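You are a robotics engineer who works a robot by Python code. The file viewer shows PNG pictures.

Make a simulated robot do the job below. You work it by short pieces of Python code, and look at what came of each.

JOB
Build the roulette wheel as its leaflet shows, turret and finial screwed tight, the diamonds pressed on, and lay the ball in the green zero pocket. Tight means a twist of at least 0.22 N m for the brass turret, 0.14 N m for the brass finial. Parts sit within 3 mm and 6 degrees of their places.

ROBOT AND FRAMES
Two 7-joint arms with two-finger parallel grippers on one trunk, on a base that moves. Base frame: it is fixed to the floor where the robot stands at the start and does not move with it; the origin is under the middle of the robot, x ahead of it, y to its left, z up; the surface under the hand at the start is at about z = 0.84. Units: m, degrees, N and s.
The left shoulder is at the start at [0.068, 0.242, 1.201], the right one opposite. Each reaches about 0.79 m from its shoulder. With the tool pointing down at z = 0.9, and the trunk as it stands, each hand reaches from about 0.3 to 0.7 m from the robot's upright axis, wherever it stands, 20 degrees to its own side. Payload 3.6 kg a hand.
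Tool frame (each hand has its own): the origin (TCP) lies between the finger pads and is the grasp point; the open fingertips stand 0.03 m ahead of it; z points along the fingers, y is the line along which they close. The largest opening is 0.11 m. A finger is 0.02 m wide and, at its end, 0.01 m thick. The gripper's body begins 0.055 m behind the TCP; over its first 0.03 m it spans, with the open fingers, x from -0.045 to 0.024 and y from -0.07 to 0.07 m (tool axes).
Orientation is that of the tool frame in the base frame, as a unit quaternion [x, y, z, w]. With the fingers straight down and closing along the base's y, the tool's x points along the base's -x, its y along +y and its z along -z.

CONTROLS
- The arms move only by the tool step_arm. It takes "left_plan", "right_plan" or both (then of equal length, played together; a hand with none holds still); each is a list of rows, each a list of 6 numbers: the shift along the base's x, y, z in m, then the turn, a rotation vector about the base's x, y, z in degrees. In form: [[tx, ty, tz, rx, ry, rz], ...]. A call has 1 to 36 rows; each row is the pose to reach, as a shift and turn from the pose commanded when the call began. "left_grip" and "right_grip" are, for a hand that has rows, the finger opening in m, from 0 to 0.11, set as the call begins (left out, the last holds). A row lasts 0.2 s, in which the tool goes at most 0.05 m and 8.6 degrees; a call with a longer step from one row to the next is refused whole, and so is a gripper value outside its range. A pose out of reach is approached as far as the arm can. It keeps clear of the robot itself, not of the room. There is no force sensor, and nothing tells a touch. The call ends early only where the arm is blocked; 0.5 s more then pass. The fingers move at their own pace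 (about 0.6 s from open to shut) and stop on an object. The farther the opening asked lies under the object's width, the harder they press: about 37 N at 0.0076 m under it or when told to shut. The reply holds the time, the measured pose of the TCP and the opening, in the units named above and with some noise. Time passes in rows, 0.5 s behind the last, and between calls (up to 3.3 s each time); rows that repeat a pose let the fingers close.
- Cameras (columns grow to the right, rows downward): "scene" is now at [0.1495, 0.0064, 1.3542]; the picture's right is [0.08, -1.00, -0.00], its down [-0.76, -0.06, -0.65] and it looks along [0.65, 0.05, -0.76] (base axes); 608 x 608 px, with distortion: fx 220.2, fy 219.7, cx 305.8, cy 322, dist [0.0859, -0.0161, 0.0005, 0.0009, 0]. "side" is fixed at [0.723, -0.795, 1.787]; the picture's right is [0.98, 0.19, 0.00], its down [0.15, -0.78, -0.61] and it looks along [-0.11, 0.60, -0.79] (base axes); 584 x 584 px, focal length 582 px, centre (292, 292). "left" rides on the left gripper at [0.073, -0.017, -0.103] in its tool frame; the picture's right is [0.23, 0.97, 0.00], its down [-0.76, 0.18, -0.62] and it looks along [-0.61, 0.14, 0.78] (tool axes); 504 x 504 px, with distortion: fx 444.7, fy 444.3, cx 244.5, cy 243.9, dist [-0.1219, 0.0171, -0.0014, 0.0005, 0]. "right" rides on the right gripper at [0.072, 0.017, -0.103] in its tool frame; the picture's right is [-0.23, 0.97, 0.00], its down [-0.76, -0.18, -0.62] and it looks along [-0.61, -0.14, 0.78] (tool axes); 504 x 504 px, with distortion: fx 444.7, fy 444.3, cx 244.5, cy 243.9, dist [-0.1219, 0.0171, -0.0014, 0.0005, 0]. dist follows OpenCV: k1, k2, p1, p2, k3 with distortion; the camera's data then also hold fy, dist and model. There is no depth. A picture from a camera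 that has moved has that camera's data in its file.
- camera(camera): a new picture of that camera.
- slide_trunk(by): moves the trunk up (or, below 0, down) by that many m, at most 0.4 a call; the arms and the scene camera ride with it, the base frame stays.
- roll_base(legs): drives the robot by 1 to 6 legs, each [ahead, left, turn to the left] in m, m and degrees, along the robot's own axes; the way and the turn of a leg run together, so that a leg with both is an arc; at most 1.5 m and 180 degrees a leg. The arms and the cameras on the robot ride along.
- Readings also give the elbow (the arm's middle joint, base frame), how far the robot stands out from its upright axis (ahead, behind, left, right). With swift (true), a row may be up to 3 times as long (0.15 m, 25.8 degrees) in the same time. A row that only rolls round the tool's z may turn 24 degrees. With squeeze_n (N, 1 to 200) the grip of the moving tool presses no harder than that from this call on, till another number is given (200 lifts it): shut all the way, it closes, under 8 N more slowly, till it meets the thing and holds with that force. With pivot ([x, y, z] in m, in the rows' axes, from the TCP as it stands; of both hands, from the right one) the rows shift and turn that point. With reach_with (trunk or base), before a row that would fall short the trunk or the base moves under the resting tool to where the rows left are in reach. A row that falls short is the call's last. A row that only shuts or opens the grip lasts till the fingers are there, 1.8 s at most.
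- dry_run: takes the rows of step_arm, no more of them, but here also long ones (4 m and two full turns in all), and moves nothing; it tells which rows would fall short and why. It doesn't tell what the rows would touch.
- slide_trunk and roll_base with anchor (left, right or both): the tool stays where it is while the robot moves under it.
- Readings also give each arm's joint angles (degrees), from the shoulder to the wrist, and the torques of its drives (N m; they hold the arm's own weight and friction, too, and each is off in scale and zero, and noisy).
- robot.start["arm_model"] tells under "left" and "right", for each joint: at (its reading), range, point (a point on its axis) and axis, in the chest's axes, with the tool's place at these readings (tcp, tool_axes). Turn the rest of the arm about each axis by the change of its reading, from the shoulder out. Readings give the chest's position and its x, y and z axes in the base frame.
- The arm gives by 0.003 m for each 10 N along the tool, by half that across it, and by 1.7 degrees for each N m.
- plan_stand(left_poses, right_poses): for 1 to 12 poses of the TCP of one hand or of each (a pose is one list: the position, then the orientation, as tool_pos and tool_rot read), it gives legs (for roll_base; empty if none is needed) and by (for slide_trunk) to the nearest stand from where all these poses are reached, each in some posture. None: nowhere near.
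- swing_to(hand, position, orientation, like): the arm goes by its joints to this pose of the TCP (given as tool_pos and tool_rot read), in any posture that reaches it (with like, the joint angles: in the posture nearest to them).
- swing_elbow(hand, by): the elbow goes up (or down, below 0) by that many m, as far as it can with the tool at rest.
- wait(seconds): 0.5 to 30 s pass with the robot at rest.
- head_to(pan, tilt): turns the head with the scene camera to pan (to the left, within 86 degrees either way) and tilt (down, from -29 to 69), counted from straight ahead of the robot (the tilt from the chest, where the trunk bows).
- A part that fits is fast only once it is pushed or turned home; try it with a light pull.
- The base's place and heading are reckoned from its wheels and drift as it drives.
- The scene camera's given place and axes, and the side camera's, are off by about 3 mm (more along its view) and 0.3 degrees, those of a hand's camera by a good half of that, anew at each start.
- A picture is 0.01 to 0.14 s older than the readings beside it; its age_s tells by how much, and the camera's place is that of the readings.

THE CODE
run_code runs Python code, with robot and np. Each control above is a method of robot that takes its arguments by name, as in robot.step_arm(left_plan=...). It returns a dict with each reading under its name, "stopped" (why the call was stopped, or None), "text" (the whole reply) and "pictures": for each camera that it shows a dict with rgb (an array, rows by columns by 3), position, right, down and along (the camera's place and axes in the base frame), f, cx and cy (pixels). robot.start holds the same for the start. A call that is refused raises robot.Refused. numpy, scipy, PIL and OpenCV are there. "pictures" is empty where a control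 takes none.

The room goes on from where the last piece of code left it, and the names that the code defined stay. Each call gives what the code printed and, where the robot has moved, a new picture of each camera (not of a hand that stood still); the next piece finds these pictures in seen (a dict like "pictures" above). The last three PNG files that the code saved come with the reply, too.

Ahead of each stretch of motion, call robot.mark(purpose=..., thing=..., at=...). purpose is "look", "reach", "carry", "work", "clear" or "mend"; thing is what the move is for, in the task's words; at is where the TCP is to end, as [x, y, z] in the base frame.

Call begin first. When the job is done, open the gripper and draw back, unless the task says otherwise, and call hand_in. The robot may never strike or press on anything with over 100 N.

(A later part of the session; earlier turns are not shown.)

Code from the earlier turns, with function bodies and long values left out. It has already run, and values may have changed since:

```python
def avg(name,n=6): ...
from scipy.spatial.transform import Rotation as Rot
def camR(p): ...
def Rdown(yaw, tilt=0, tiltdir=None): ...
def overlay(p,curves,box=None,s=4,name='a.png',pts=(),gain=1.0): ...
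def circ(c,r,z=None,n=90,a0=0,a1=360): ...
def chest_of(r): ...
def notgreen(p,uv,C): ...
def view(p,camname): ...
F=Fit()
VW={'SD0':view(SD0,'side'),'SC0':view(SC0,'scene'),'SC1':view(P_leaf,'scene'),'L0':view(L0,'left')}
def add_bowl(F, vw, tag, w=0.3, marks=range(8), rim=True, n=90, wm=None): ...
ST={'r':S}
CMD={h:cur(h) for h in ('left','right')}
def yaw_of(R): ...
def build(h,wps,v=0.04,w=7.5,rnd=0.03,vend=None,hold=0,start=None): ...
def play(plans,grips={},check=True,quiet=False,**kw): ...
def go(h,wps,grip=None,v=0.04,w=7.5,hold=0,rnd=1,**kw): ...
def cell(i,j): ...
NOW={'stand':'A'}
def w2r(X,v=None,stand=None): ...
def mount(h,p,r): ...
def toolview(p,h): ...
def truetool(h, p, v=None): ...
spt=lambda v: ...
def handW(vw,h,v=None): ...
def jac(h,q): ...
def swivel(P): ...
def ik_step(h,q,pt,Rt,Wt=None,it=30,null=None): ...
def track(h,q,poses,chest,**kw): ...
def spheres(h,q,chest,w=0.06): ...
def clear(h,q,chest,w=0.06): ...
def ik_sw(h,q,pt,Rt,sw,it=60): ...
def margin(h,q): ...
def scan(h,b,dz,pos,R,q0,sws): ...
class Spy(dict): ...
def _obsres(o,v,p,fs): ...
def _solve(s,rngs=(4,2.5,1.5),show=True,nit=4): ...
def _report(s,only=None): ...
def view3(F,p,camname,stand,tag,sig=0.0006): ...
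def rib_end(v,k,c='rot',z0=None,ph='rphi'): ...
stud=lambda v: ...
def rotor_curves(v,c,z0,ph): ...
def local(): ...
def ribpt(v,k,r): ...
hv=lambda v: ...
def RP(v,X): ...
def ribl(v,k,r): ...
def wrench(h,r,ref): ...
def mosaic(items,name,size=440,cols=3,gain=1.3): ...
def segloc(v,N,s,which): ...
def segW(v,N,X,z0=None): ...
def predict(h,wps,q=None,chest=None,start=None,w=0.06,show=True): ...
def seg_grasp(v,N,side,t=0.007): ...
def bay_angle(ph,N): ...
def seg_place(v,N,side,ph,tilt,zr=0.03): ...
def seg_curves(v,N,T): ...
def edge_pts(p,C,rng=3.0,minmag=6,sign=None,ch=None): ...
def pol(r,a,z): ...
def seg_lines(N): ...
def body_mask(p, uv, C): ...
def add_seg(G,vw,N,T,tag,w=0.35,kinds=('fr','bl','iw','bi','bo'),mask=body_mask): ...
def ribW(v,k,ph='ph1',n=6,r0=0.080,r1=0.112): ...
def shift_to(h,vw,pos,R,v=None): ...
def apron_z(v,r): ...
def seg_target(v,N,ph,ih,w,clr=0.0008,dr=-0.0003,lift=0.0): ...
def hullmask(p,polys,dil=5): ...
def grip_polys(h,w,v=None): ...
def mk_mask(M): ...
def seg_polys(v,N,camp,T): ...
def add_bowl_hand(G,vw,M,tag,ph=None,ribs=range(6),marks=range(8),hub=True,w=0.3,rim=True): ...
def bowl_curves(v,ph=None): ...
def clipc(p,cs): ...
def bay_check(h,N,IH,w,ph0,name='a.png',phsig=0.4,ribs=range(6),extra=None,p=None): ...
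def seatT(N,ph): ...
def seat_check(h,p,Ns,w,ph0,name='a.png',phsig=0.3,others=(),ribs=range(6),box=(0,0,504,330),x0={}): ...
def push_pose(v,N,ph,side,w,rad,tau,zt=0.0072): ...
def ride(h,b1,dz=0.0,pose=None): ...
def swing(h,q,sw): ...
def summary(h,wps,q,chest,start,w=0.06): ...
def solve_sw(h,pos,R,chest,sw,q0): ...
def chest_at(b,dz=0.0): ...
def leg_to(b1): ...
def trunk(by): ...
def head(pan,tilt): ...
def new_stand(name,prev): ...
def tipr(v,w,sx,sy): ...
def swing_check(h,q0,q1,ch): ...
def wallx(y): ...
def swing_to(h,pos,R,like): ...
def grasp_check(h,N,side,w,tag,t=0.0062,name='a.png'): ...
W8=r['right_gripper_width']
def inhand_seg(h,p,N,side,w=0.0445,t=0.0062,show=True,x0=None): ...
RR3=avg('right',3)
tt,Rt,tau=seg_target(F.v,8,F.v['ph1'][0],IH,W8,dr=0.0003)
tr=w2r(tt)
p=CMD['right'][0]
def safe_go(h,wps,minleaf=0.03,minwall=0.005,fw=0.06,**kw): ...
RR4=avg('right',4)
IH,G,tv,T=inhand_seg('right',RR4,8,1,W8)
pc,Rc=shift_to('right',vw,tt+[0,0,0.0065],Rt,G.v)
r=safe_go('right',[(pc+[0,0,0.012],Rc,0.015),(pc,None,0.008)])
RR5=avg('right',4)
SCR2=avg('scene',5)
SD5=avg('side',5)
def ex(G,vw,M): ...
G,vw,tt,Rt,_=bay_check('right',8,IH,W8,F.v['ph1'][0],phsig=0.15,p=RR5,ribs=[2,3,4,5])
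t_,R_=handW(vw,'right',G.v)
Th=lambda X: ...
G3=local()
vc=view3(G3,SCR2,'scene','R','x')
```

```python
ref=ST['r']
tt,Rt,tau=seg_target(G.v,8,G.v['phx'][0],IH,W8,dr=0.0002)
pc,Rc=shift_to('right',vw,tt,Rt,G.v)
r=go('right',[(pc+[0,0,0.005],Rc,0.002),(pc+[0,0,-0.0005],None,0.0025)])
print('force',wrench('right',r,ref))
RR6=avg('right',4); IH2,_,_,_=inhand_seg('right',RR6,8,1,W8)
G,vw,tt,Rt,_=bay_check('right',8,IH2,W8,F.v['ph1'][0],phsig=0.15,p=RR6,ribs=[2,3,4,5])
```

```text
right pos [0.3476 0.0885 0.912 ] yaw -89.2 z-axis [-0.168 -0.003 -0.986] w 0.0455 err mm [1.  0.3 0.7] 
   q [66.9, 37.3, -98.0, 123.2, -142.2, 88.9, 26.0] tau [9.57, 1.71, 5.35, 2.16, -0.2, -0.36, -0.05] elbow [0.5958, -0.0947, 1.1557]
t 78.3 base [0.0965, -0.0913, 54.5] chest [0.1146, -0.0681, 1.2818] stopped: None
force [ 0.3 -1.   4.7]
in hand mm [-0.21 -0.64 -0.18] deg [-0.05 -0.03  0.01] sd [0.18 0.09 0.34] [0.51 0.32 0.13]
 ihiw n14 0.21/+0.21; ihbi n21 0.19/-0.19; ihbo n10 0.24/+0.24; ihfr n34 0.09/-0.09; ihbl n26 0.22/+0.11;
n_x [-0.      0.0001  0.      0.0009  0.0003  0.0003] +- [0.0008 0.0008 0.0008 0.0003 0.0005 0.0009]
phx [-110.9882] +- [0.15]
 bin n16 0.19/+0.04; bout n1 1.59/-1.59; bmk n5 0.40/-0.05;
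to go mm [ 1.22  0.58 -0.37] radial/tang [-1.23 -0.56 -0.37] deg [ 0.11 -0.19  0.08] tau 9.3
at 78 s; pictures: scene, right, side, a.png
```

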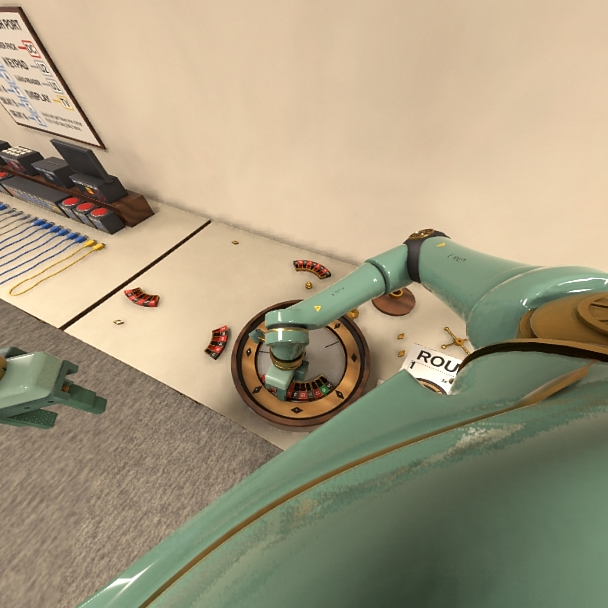

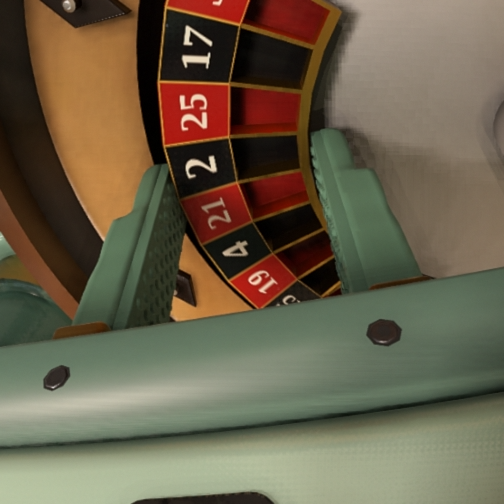

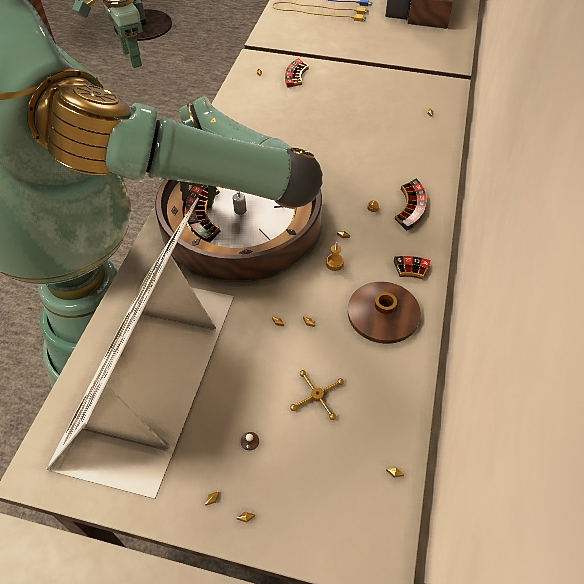

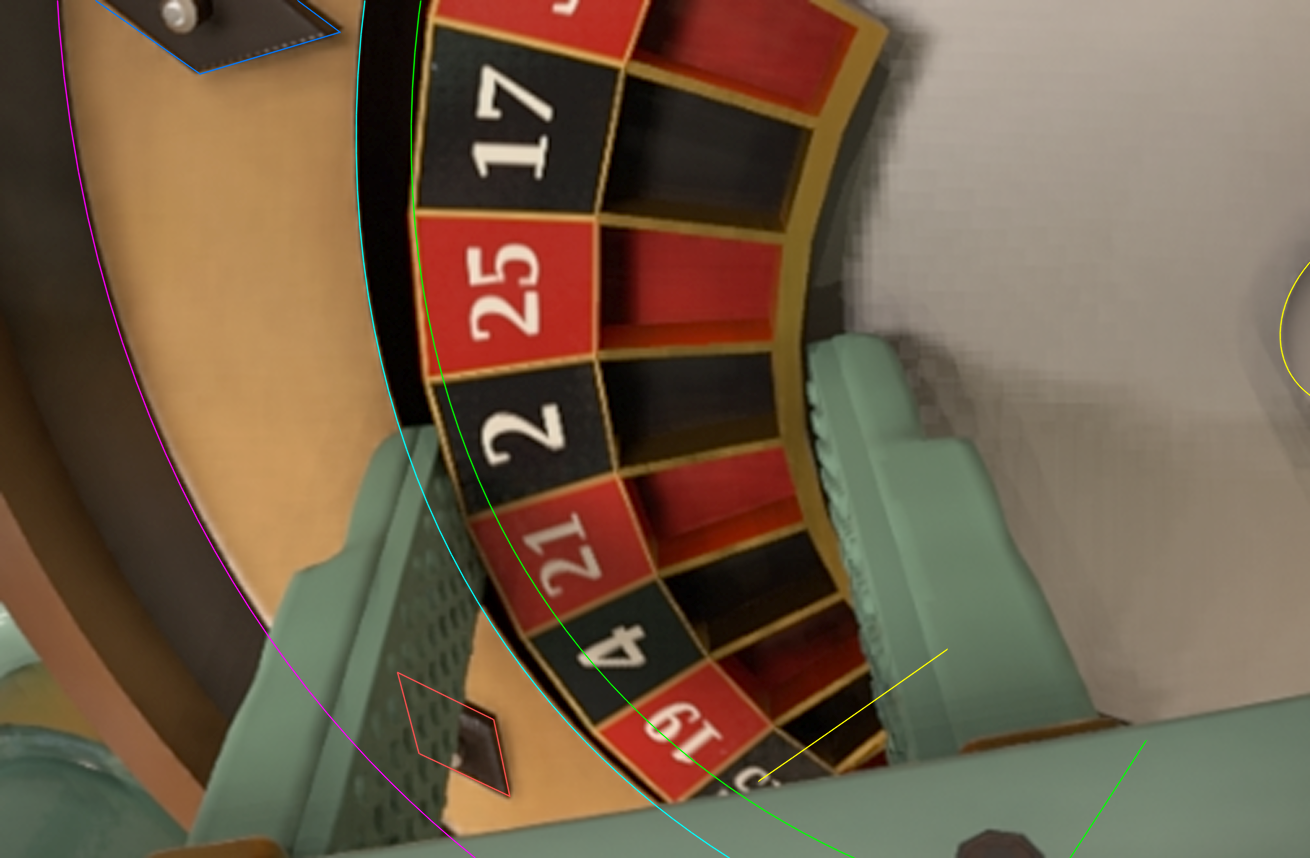

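```python
robot.mark(purpose="clear", thing="8-pocket segment", at=list(pc+[0,0,0.05]))
pc,Rc=CMD['right']
r=play({'right':[(pc+[0,0,0.0005],Rc),(pc+[0,0,0.001],Rc)]},{'right':0.052},squeeze_n=200)
RR7=avg('right',3)
G,vw=seat_check('right',RR7,[8],0.052,F.v['ph1'][0],phsig=0.15,others=[3],ribs=[3,4,5])
```

```text
right pos [0.348  0.088  0.9127] yaw -89.1 z-axis [-0.17  -0.006 -0.985] w 0.0526 err mm [ 1.4 -0.2  0.4] 
   q [66.9, 37.4, -97.9, 123.0, -141.9, 88.8, 25.8] tau [9.18, 1.1, 5.38, 2.57, -0.1, -0.26, 0.03] elbow [0.5958, -0.0947, 1.1557]
t 79.1 base [0.0965, -0.0912, 54.5] chest [0.1149, -0.0681, 1.2818] stopped: None
n_x [ 0.      0.0001  0.      0.001  -0.0001  0.0007] +- [0.0008 0.0008 0.0008 0.0002 0.0002 0.0004]
phx [-110.9866] +- [0.1492]
S8 rad,tang,up mm [-0.02  0.    1.47] deg [-0.13 -0.11  0.35] sd [0.28 0.4  0.5 ] [0.34 0.58 0.21]
 s8iw n14 0.20/+0.20; s8bi n22 0.38/-0.38; s8bo n18 0.30/+0.30; s8fr n35 0.11/-0.11; s8bl n27 0.20/+0.12; bin n12 0.17/+0.12; bout n18 0.33/-0.06; bmk n11 0.22/-0.18; bhub n4 0.23/+0.16;
at 79 s; pictures: scene, right, side, a.png
```

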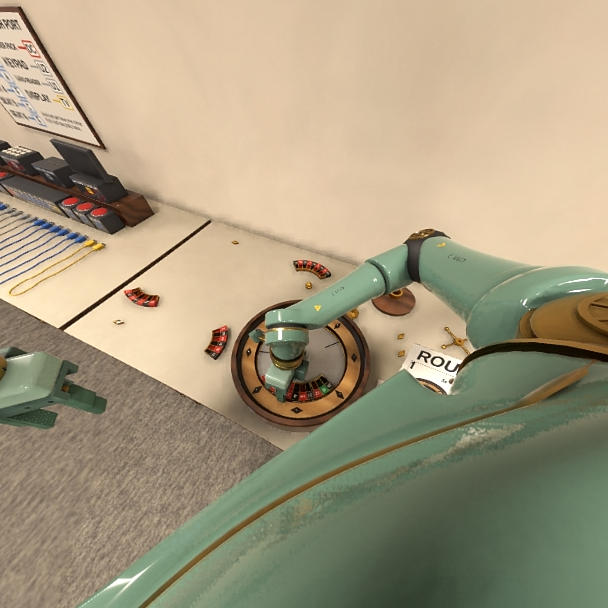

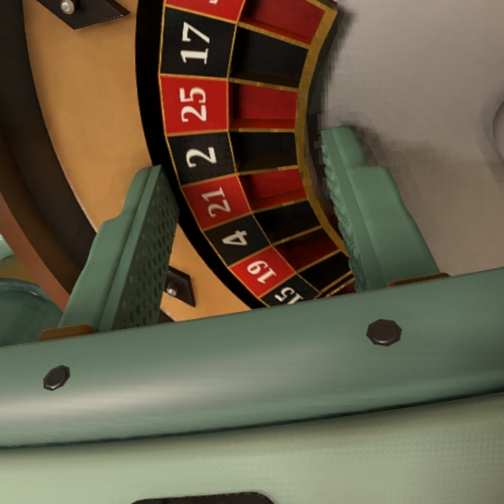

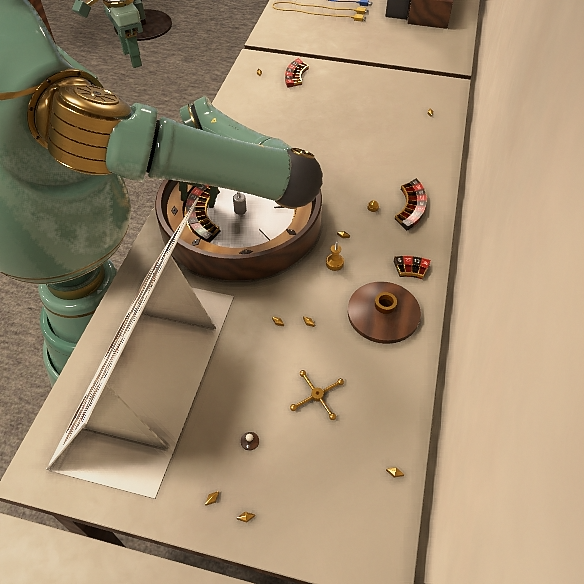

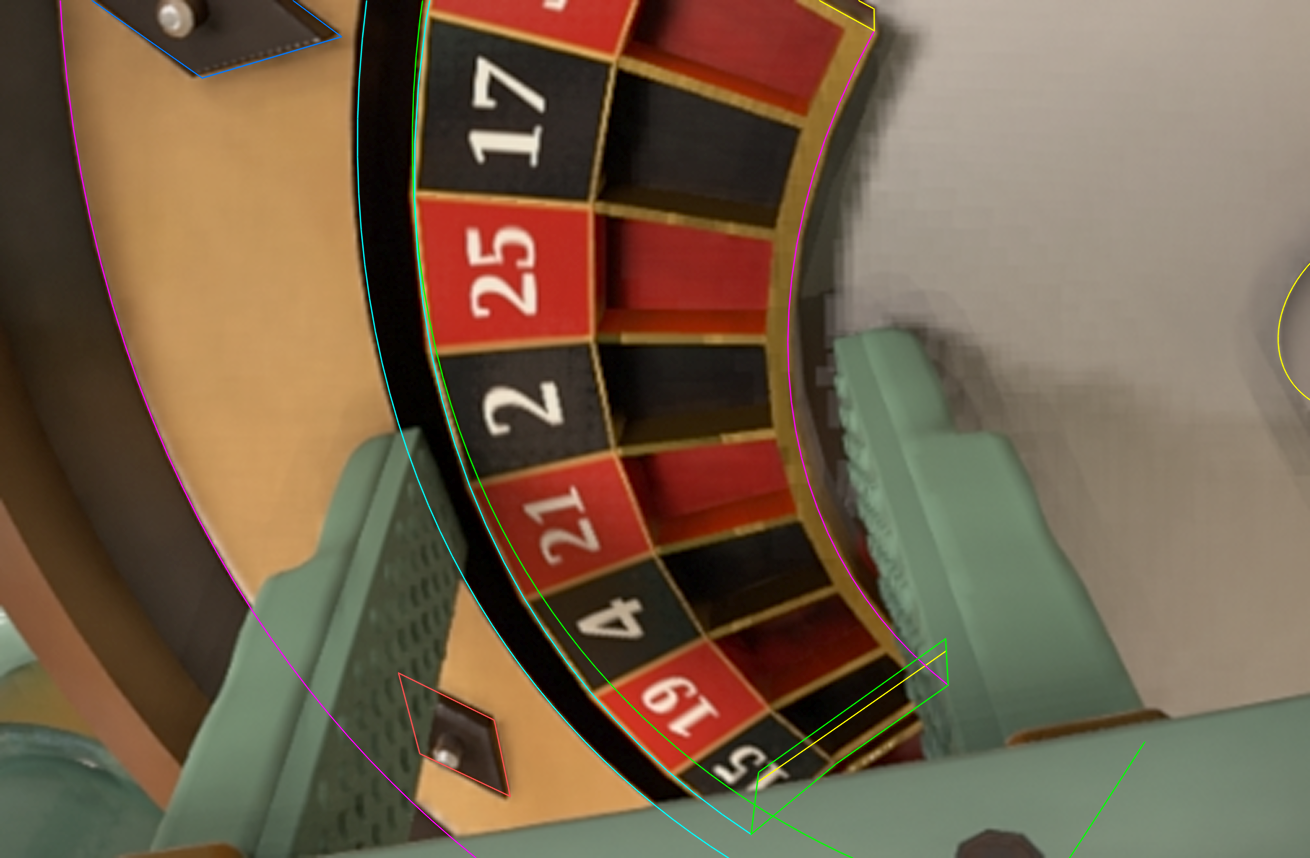

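```python
p,Rc=CMD['right']; up=Rc.apply([0,0,-1])
r=safe_go('right',[(p+up*0.012,None,0.01),(p+up*0.06,None,0.03)],quiet=True)
RR8=avg('right',3)
v=F.v; g4,R4=seg_grasp(v,4,-1,0.0062); g4r=w2r(g4)
robot.mark(purpose="reach", thing="4-pocket segment", at=list(g4r))
r=safe_go('right',[([0.44,0.09,1.0],Rdown(-72)),([0.62,0.07,1.0],Rdown(-35)),(g4r+[-0.01,0,0.085],R4),(g4r+[0,0,0.055],R4,0.025)],grip=0.06,v=0.045,w=8.2)
RR9=avg('right',4); VW['RR9']=view3(F,RR9,'right','R','RR9',0.0009)
add_seg(F,VW['RR9'],4,lambda v,X:segW(v,4,X),'RR9s',mask=mk_mask(hullmask(RR9,grip_polys('right',0.0602),3)))
F.solve((6,2.5,1.2),show=('c_right','S4','n_RR9','tab')); F.report('RR9'); v=F.v
overlay(VW['RR9'](v),seg_curves(v,4,lambda X:segW(v,4,X)),(100,0,400,240),4,'a.png',gain=1.3)
G,vw=seat_check('right',RR8,[8,3],0.0526,F.v['ph1'][0],phsig=0.15,ribs=[3,4,5],name='b.png')
```

```text
model: leaf 0.059 wall 0.222 low 0.128 margin 15 j4 [  74.   40.  -94.  129. -136.   94.   25.]
model: leaf 0.079 wall 0.027 low 0.146 margin 15 j4 [  84.   54. -109.   51.  -99.   77. -155.]
right pos [0.8239 0.0195 0.9303] yaw 3.0 z-axis [-0.004 -0.    -1.   ] w 0.0594 err mm [-0.3  0.2  0. ] 
   q [82.7, 53.8, -106.8, 50.4, -99.9, 77.6, -155.4] tau [13.84, 3.8, 5.18, -1.03, -0.14, -0.18, 0.03] elbow [0.6328, -0.1687, 1.239]
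t 83.9 base [0.0965, -0.0913, 54.5] chest [0.1142, -0.0674, 1.2845] stopped: None
c_right [-0.0006 -0.0025 -0.0002 -0.0004 -0.0009  0.    ] +- [0.0017 0.0016 0.0015 0.0006 0.0006 0.0007]
tab [0.8392] +- [0.0008]
S4 [ 0.8288 -0.0777 92.8031] +- [0.0011 0.001  0.4109]
n_RR9 [ 0.0001  0.     -0.      0.0003 -0.0004  0.    ] +- [0.0008 0.0008 0.0008 0.0007 0.0007 0.0008]
 RR9siw n6 0.02/-0.01; RR9sbi n12 0.11/-0.02; RR9sfr n15 0.09/-0.09; RR9sbl n12 0.21/+0.21;
n_x [-0.0002 -0.0001  0.0001 -0.0003  0.0014  0.001 ] +- [0.0008 0.0008 0.0008 0.0002 0.0002 0.0005]
phx [-110.9883] +- [0.1486]
S8 rad,tang,up mm [-0.13  0.82  1.08] deg [-0.12 -0.21  0.26] sd [0.34 0.51 0.85] [0.59 0.89 0.27]
S3 rad,tang,up mm [0.97 0.47 0.66] deg [-0.04 -0.59 -0.15] sd [1.38 0.93 1.69] [1.98 1.89 1.66]
 s8iw n15 0.20/+0.08; s8bi n21 0.26/-0.26; s8bo n20 0.19/+0.19; s8fr n31 0.09/-0.08; s8bl n24 0.12/+0.10; s3bi n3 0.17/-0.17; s3bo n6 0.14/+0.14; s3bl n4 0.04/-0.01; bin n55 0.10/+0.09; bout n17 0.77/-0.77; bmk n7 0.51/-0.51; bhub n15 0.19/-0.00;
at 84 s; pictures: scene, right, side, a.png, b.png
```

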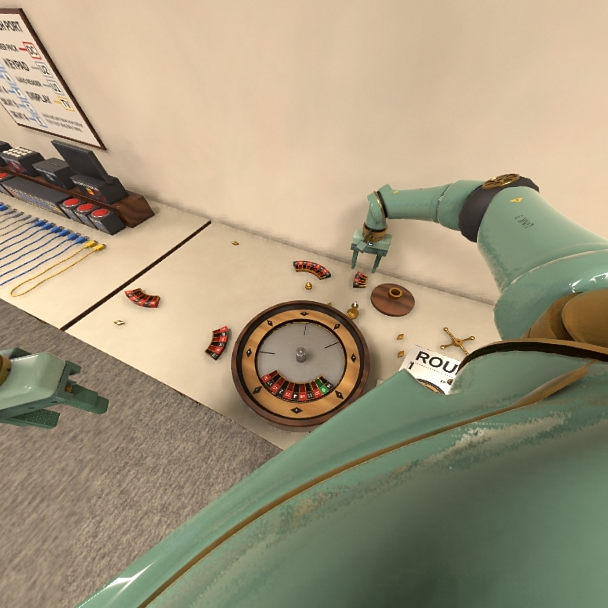

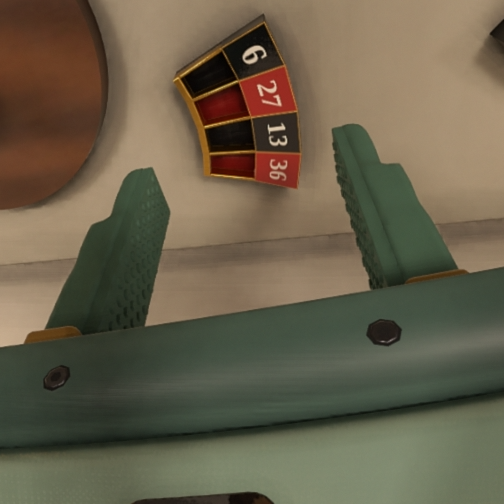

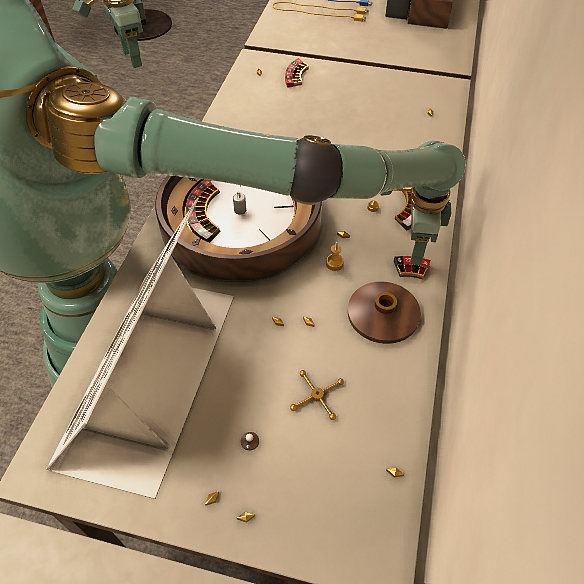

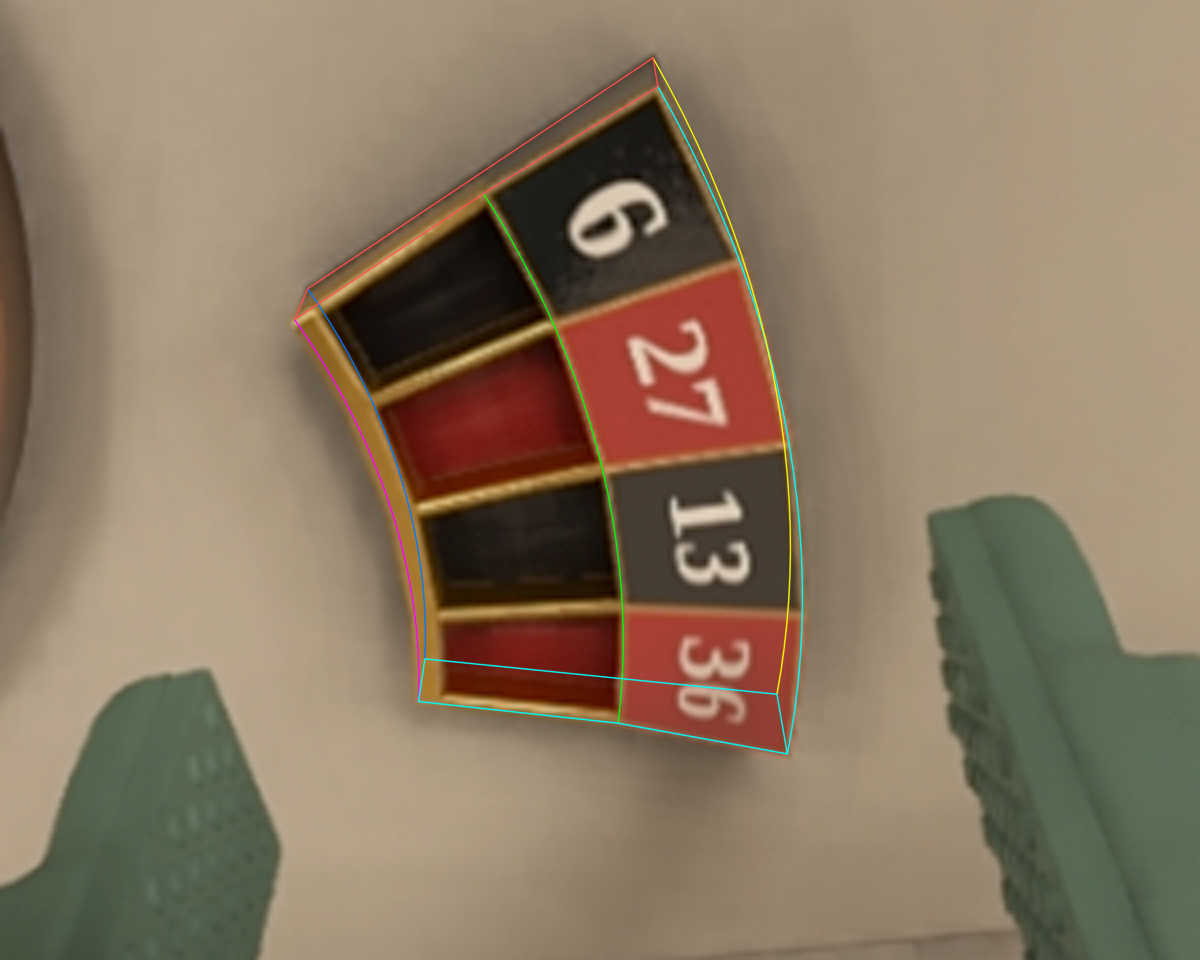

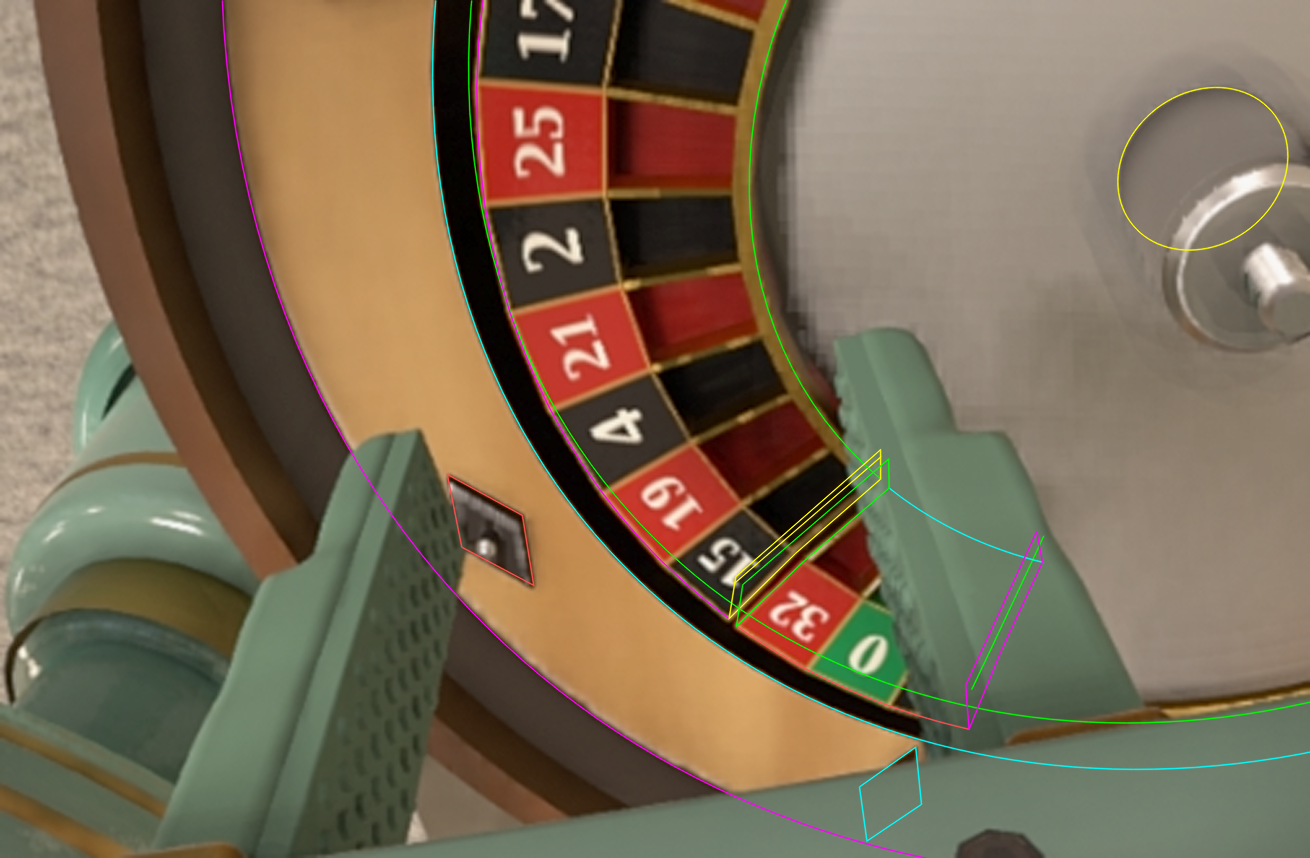

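```python
g,Rg=seg_grasp(F.v,4,-1,0.0062); pc,Rc=shift_to('right',VW['RR9'],g,Rg)
r=safe_go('right',[(pc+[0,0,0.02],Rc,0.025),(pc,None,0.012)])
pc,Rc=grasp_check('right',4,-1,0.0594,'RR10',name=None)
t_,R_=handW(VW['RR10'],'right'); miss=R_.inv().apply(seg_grasp(F.v,4,-1,0.0062)[0]-t_)
assert np.abs(miss).max()<0.003
r=play({'right':[(pc,Rc)]*4},{'right':0.0},squeeze_n=20); W4=r['right_gripper_width']
assert 0.041<W4<0.047
RR11=avg('right',3); IH,G,tv,T=inhand_seg('right',RR11,4,-1,W4)
def rotor_angle(ribs,ph0,scene=True):
    G=local(); G.par('phx',[ph0],[3.]); ps=avg('side',5); vs=view(ps,'side'); vws=[vs]
    if scene:
        pc_=avg('scene',5); vc=view3(G,pc_,'scene',NOW['stand'],'x',0.001); add_bowl(G,vc,'c'); vws.append(vc)
    for i,vw in enumerate(vws):
        for k in ribs: G.edge(vw,lambda v,k=k:ribW(v,k,'phx'),w=0.3,ch='dark',minmag=15,mask=notgreen,tag='rb%d'%i)
    G.solve((4,2,1.2),show=('phx','n_x')); G.report('rb'); return G.v['phx'][0]
ph=rotor_angle([3,4,5],-111)
```

```text
model: leaf 0.083 wall 0.026 low 0.091 margin 12 j7 [  74.   47. -104.   37.  -95.   72. -160.]
right pos [0.8263 0.0185 0.8747] yaw 3.0 z-axis [-0.002 -0.    -1.   ] w 0.0594 err mm [ 0.8 -0.4  0.1] 
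   q [73.7, 46.6, -103.8, 36.8, -94.8, 72.6, -160.6] tau [14.5, 5.05, 3.61, -1.48, -0.15, -0.2, 0.01] elbow [0.6193, -0.1341, 1.197]
t 85.4 base [0.0965, -0.0913, 54.5] chest [0.1142, -0.0675, 1.2846] stopped: None
sg [0.0743 0.0105 0.098  0.0111 0.1182 0.0144 0.0014] +- [0.0004 0.0005 0.0004 0.0005 0.0004 0.0005 0.0002]
S4 [ 0.8291 -0.0777 92.8682] +- [0.001  0.001  0.2658]
n_RR10 [ 0.     -0.     -0.     -0.0001 -0.0002 -0.0003] +- [0.0008 0.0008 0.0008 0.0006 0.0005 0.0007]
 RR10siw n8 0.16/+0.16; RR10sbi n12 0.09/-0.03; RR10sbo n9 0.11/-0.11; RR10sfr n15 0.15/-0.15; RR10sbl n12 0.20/+0.20;
tool-frame miss mm [ 0.7444 -0.1221 -1.118 ] [-0.0207 -0.0618 -0.2433]
right pos [0.8251 0.0198 0.8757] yaw 2.6 z-axis [ 0.002  0.    -1.   ] w 0.0455 err mm [0.4 1.  0. ] 
   q [73.9, 47.3, -103.9, 38.2, -95.2, 72.3, -159.1] tau [13.87, 4.68, 4.19, -1.86, -0.06, -0.04, -0.01] elbow [0.6176, -0.14, 1.1964]
t 86.6 base [0.0965, -0.0912, 54.5] chest [0.1142, -0.0675, 1.2845] stopped: None
in hand mm [ 0.64  0.22 -0.04] deg [-0.24 -0.12 -0.28] sd [0.42 0.15 0.73] [0.67 0.65 0.32]
 ihbi n12 0.09/+0.08; ihbo n4 0.21/-0.08; ihfr n15 0.13/-0.11; ihbl n12 0.12/+0.08;
phx [-110.9233] +- [0.5321]
n_x [-0.      0.0002 -0.      0.0005  0.0001  0.    ] +- [0.0007 0.0007 0.0008 0.0005 0.0005 0.0007]
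 rb0 n12 0.07/-0.04; rb1 n17 0.08/+0.03;
at 87 s; pictures: scene, right, side
```

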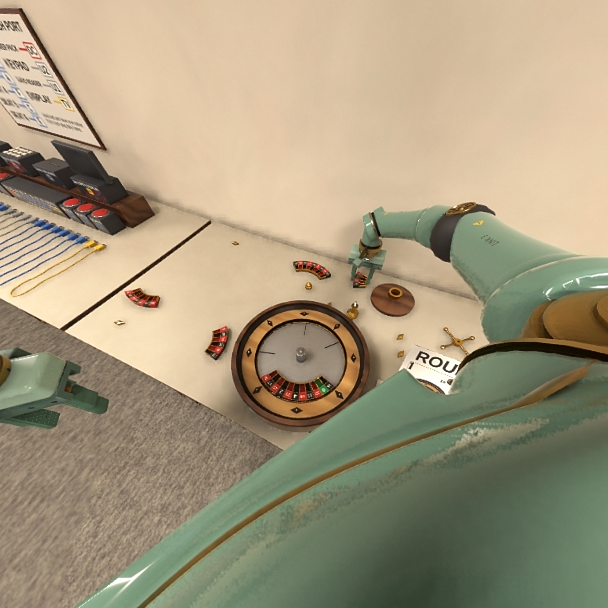

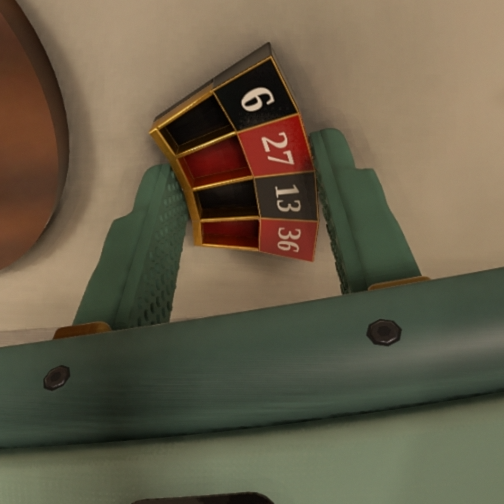

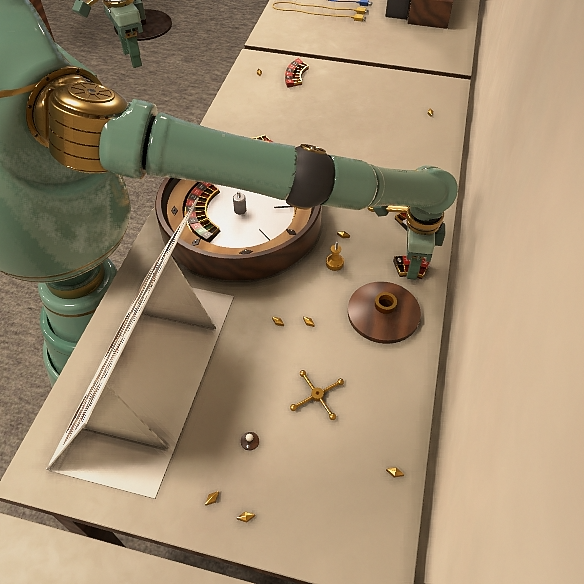

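```python
SEAT={3:np.array([0.0008,0.0002,0.001,0,0,0]),8:np.array([-0.0001,0.0003,0.001,0,0,0.004])}
def bay_check(h,N,IH,w,ph0,name='a.png',phsig=0.2,ribs=range(6),p=None,dr=0.0005):
    p=p or avg(h,4); G=local(); vw=view3(G,p,h,NOW['stand'],'x',0.001); G.par('phx',[ph0],[phsig])
    tvv=toolview(p,h)(G.v); polys=grip_polys(h,w)+seg_polys(G.v,N,tvv,lambda X:IH[0]+IH[1].apply(X)); M=hullmask(p,polys,4); q=vw(G.v); cs=[]
    for n,s0 in SEAT.items():
        G.par('s%d'%n,s0,[0.0004,0.0004,0.0005,0.004,0.004,0.004]); T=seatT(n,'phx')
        for kind,fn in seg_lines(n):
            f=lambda v,fn=fn,T=T:T(v,fn(v)); Y=(f(G.v)-q['position'])@camR(q).T
            if kind in('fr','bl','bi') and (np.hypot(Y[:,0],Y[:,1])<0.85*Y[:,2]).all(): G.edge(vw,f,w=0.25,ch='ridge',minmag=14,mask=mk_mask(M),tag='s%d'%n)
    add_bowl_hand(G,vw,M,'b','phx',ribs=ribs)
    G.solve((6,2.5,1.2),show=('phx','n_x')); G.report(); v=G.v
    tt,Rt,tau=seg_target(v,N,v['phx'][0],IH,w,dr=dr); t_,R_=handW(vw,h,v); a=bay_angle(v['phx'][0],N)
    print('to go rad/tang/z mm',(Rot.from_euler('z',-a,degrees=True).apply(tt-t_)*1e3).round(2),'deg',np.degrees((Rt*R_.inv()).as_rotvec()).round(2),'tau',round(tau,1))
    q=vw(v)
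    for n in SEAT: T=seatT(n,'phx'); cs+=seg_curves(v,n,lambda X:T(v,X))[:2]
    if name: overlay(q,clipc(q,bowl_curves(v,'phx')+cs),(0,0,504,330),2.4,name,gain=1.3)
    return G,vw,tt,Rt,p
tt,Rt,tau=seg_target(F.v,4,-110.97,IH,W4,dr=0.0005); tr=w2r(tt); p=CMD['right'][0]; print(tr,tau)
robot.mark(purpose="carry", thing="4-pocket segment", at=list(tr))
r=safe_go('right',[(p+[-0.002,0,0.02],None,0.012),(p+[-0.05,0.02,0.115],Rdown(6)),([0.52,0.15,0.995],Rdown(25)),(tr+[0.015,0,0.07],Rt),(tr+[0,0,0.03],None,0.018)],v=0.042,w=8)
RR12=avg('right',4); IH,G,tv,T=inhand_seg('right',RR12,4,-1,W4)
G,vw,tt,Rt,_=bay_check('right',4,IH,W4,-110.97,p=RR12,ribs=[3,4,5])
```

```text
[0.3908 0.1652 0.9108] 11.5
model: leaf 0.085 wall 0.028 low 0.096 margin 14 j7 [  82.   35. -106.  115. -134.   74.  -92.]
right pos [0.3901 0.1654 0.9429] yaw 32.3 z-axis [-0.105  0.16  -0.982] w 0.0454 err mm [-0.7  0.2  2.1] 
   q [84.1, 34.1, -107.6, 115.7, -132.7, 73.8, -91.1] tau [12.89, 1.7, 7.16, 1.63, -0.05, -0.23, -0.06] elbow [0.6019, -0.0593, 1.2241]
t 91.2 base [0.0965, -0.0912, 54.5] chest [0.1146, -0.0671, 1.2813] stopped: None
in hand mm [ 0.62  0.23 -0.06] deg [-0.02 -0.14 -0.25] sd [0.45 0.21 0.78] [0.74 0.69 0.48]
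 ihbi n5 0.10/+0.10; ihbo n1 0.15/+0.15; ihfr n15 0.07/-0.03; ihbl n11 0.11/-0.03;
n_x [-0.0001 -0.     -0.     -0.0002  0.0007  0.0003] +- [0.0008 0.0008 0.0008 0.0002 0.0003 0.0005]
phx [-110.9212] +- [0.1756]
 s8 n16 0.15/-0.15; bin n21 0.18/+0.11; bout n4 1.22/-1.22; bhub n13 0.10/+0.07;
to go rad/tang/z mm [  0.45   0.16 -31.35] deg [0.34 0.24 0.31] tau 11.4
at 91 s; pictures: scene, right, side, a.png
```

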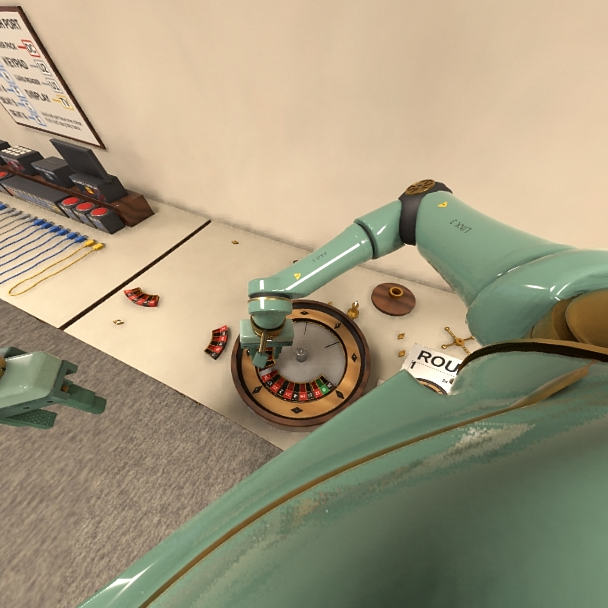

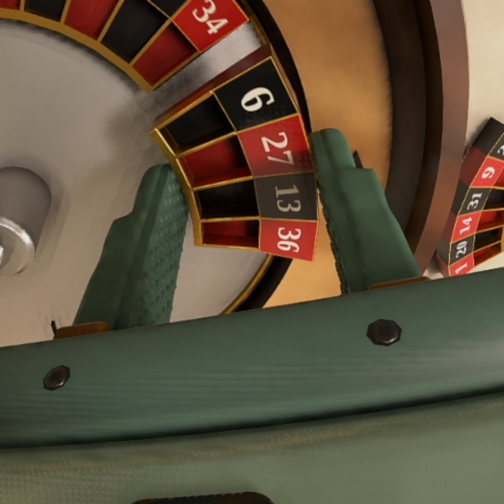

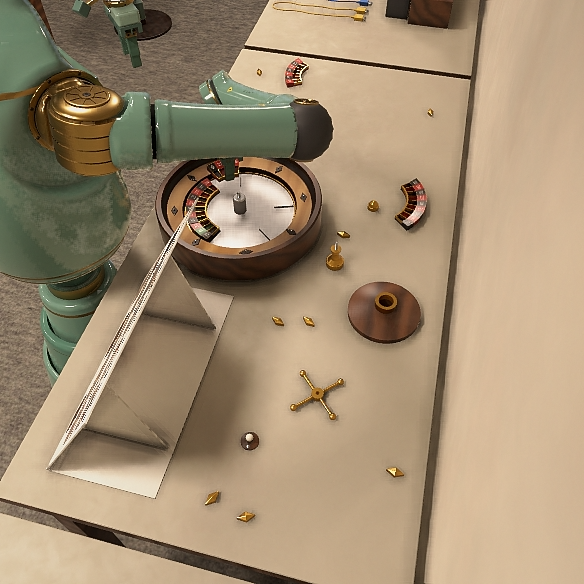

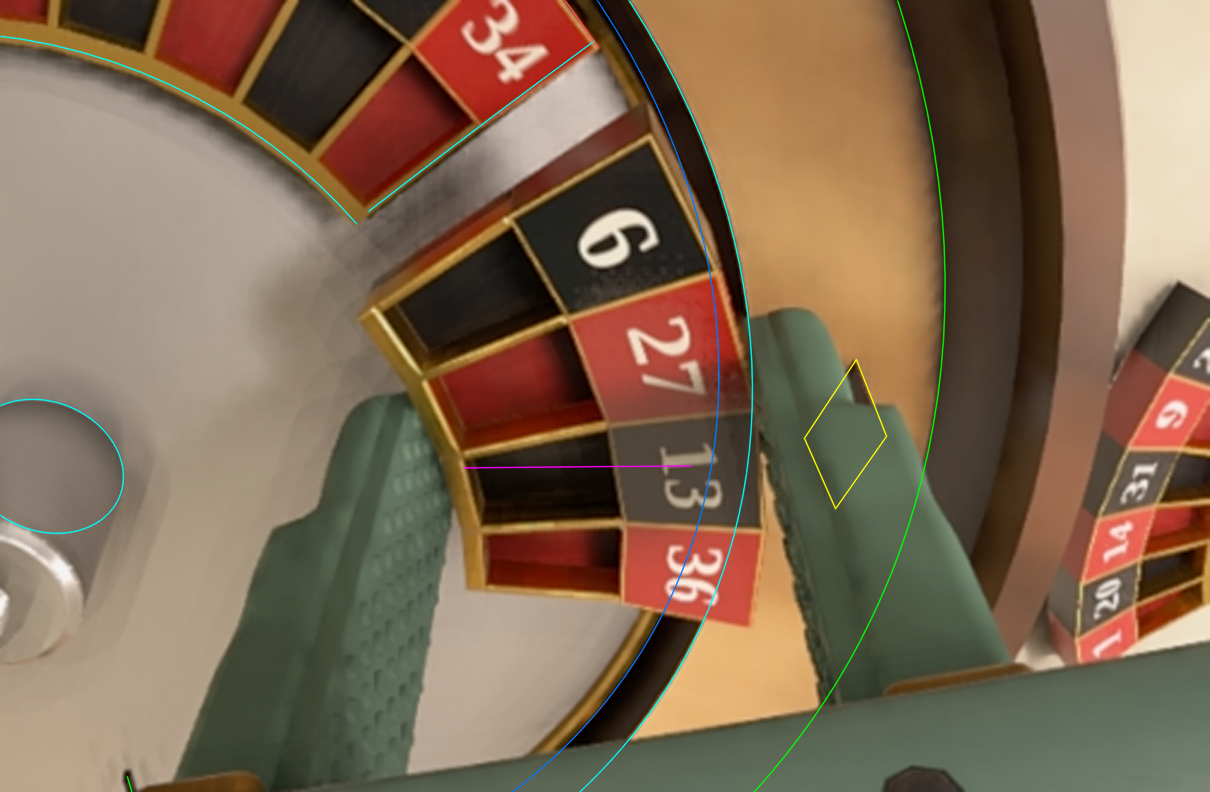

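```python
def lower_and_set(h,N,side,IH,W,G,vw,tt,Rt,ribs,dr=0.0005):
    pc,Rc=shift_to(h,vw,tt+[0,0,0.005],Rt,G.v); ph=G.v['phx'][0]
    r=safe_go(h,[(pc+[0,0,0.010],Rc,0.014),(pc,None,0.007)],quiet=True); ref=r
    G,vw,tt,Rt,_=bay_check(h,N,IH,W,ph,ribs=ribs,name='b.png',dr=dr)
    t_,R_=handW(vw,h,G.v); assert np.linalg.norm((tt-t_)[:2])<0.0022
    pc,Rc=shift_to(h,vw,tt,Rt,G.v); dz=(t_-tt)[2]
    r=go(h,[(pc+[0,0,min(0.004,dz-0.0005)],Rc,0.002),(pc+[0,0,-0.0003],None,0.0025)]); print('force',wrench(h,r,ref))
    p=avg(h,4); IH2,_,_,_=inhand_seg(h,p,N,side,W)
    return bay_check(h,N,IH2,W,ph,p=p,ribs=ribs,dr=dr)
G,vw,tt,Rt,_=lower_and_set('right',4,-1,IH,W4,G,vw,tt,Rt,[3,4,5])
```

```text
model: leaf 0.083 wall 0.229 low 0.127 margin 29 j4 [  80.   34. -109.  113. -135.   70.  -91.]
n_x [-0.0001 -0.     -0.     -0.0001  0.0007 -0.0002] +- [0.0008 0.0008 0.0008 0.0002 0.0003 0.0004]
phx [-110.8905] +- [0.1753]
 s8 n19 0.09/-0.09; bin n18 0.13/+0.06; bhub n9 0.15/+0.12;
to go rad/tang/z mm [ 0.4   0.81 -3.66] deg [ 0.    0.09 -0.2 ] tau 11.4
right pos [0.3907 0.1646 0.9109] yaw 32.2 z-axis [-0.108  0.174 -0.979] w 0.0454 err mm [ 1.1 -0.8  0.5] 
   q [80.1, 33.5, -108.8, 112.6, -135.7, 70.1, -90.3] tau [11.46, 1.67, 6.3, 1.68, -0.16, -0.29, 0.01] elbow [0.5982, -0.0615, 1.2032]
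t 93.4 base [0.0965, -0.0912, 54.5] chest [0.1145, -0.0674, 1.2813] stopped: None
force [-0.4  0.   2.3]
in hand mm [ 0.67  0.29 -0.18] deg [-0.09 -0.15 -0.39] sd [0.41 0.14 0.71] [0.66 0.66 0.29]
 ihiw n1 1.26/+1.26; ihbi n7 0.05/-0.03; ihbo n8 0.18/+0.18; ihfr n14 0.07/-0.07; ihbl n11 0.16/+0.00;
n_x [ 0.     -0.0001  0.     -0.0009  0.     -0.0004] +- [0.0008 0.0008 0.0008 0.0002 0.0003 0.0004]
phx [-110.8982] +- [0.1756]
 s8 n20 0.28/-0.14; bin n17 0.07/+0.05; bout n2 1.33/-1.33; bhub n9 0.22/+0.04;
to go rad/tang/z mm [ 0.26  0.09 -0.1 ] deg [-0.48 -0.06  0.13] tau 11.5
at 93 s; pictures: scene, right, side, b.png, a.png
```

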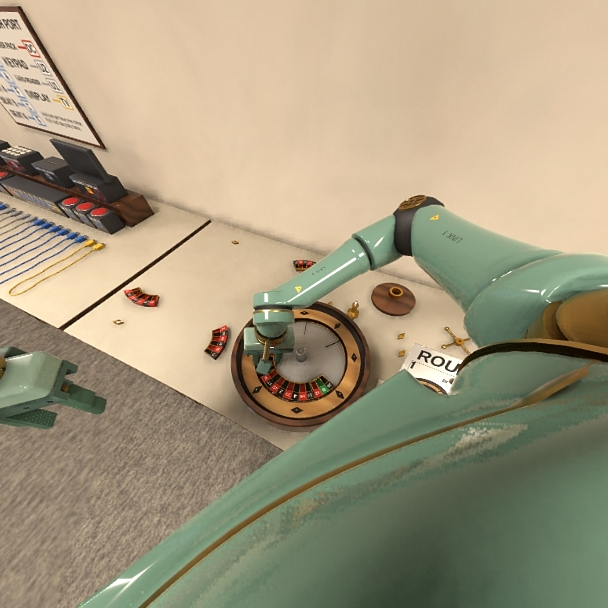

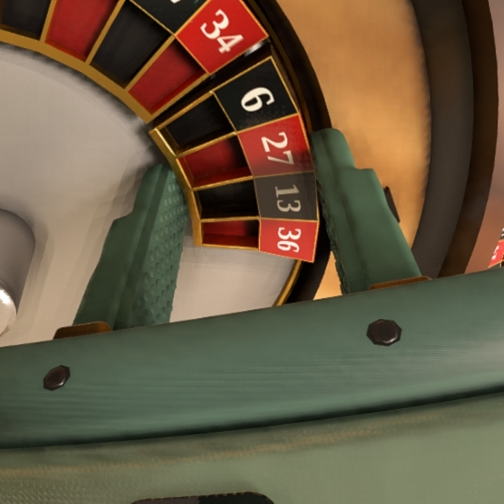

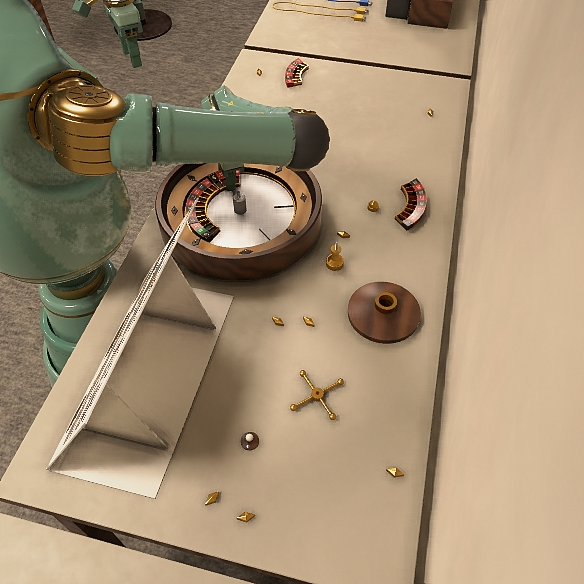

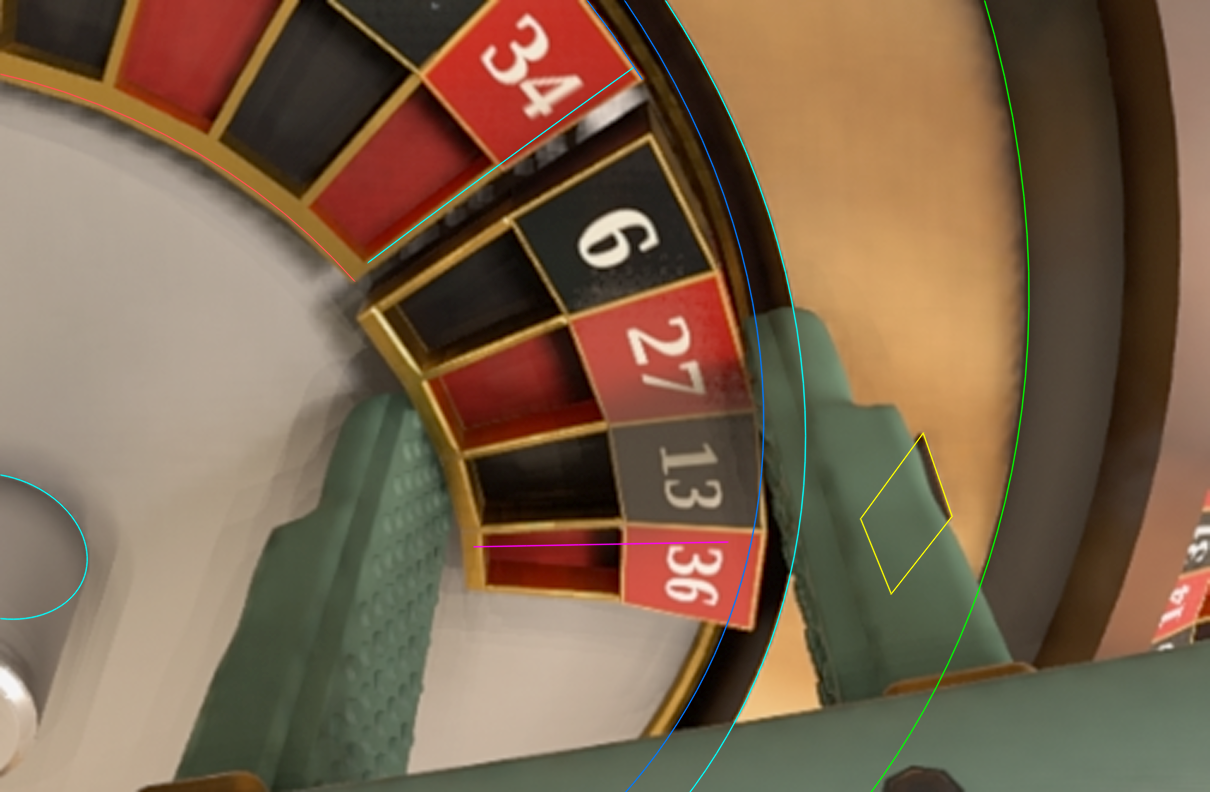

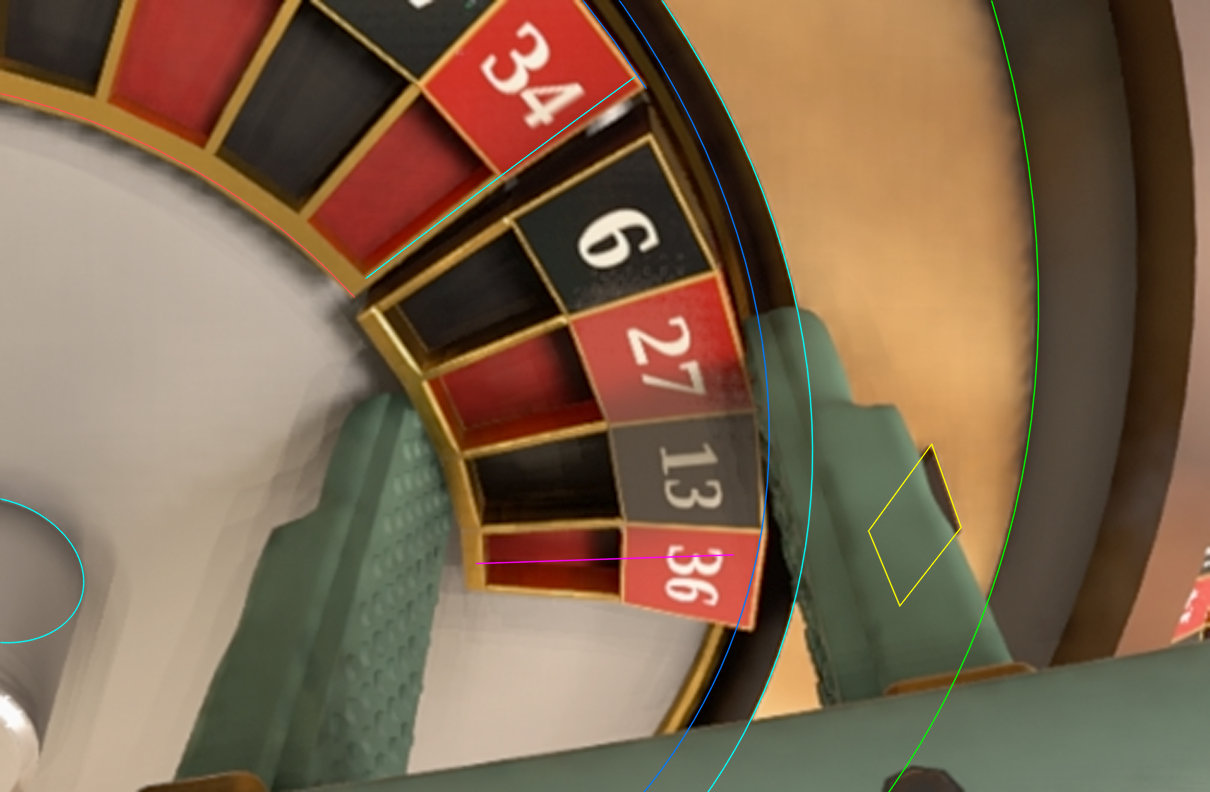

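```python
def release_seg(h,N,ph,thing,ribs,w=0.052):
    pc,Rc=CMD[h]
    robot.mark(purpose="clear", thing=thing, at=list(pc+[0,0,0.06]))
    r=play({h:[(pc+[0,0,0.0005],Rc),(pc+[0,0,0.001],Rc)]},{h:w},squeeze_n=200,quiet=True)
    p=avg(h,3)
    return seat_check(h,p,[N],r[h+'_gripper_width'],ph,phsig=0.15,others=[n for n in SEAT if n!=N],ribs=ribs)
G,vw=release_seg('right',4,-110.92,"4-pocket segment",[4,5])
```

```text
n_x [ 0.     -0.0001 -0.     -0.0009 -0.     -0.0002] +- [0.0008 0.0008 0.0008 0.0002 0.0003 0.0005]
phx [-110.9238] +- [0.1492]
S4 rad,tang,up mm [-1.73 -0.73  0.76] deg [-0.23 -0.61 -0.19] sd [0.27 0.71 0.83] [0.96 0.99 0.38]
 s4iw n6 0.38/+0.38; s4bi n12 0.37/-0.37; s4bo n12 0.13/+0.12; s4fr n15 0.10/-0.01; s4bl n12 0.14/+0.01; bin n19 0.08/-0.02; bhub n9 0.20/+0.07;
at 95 s; pictures: scene, right, side, a.png
```

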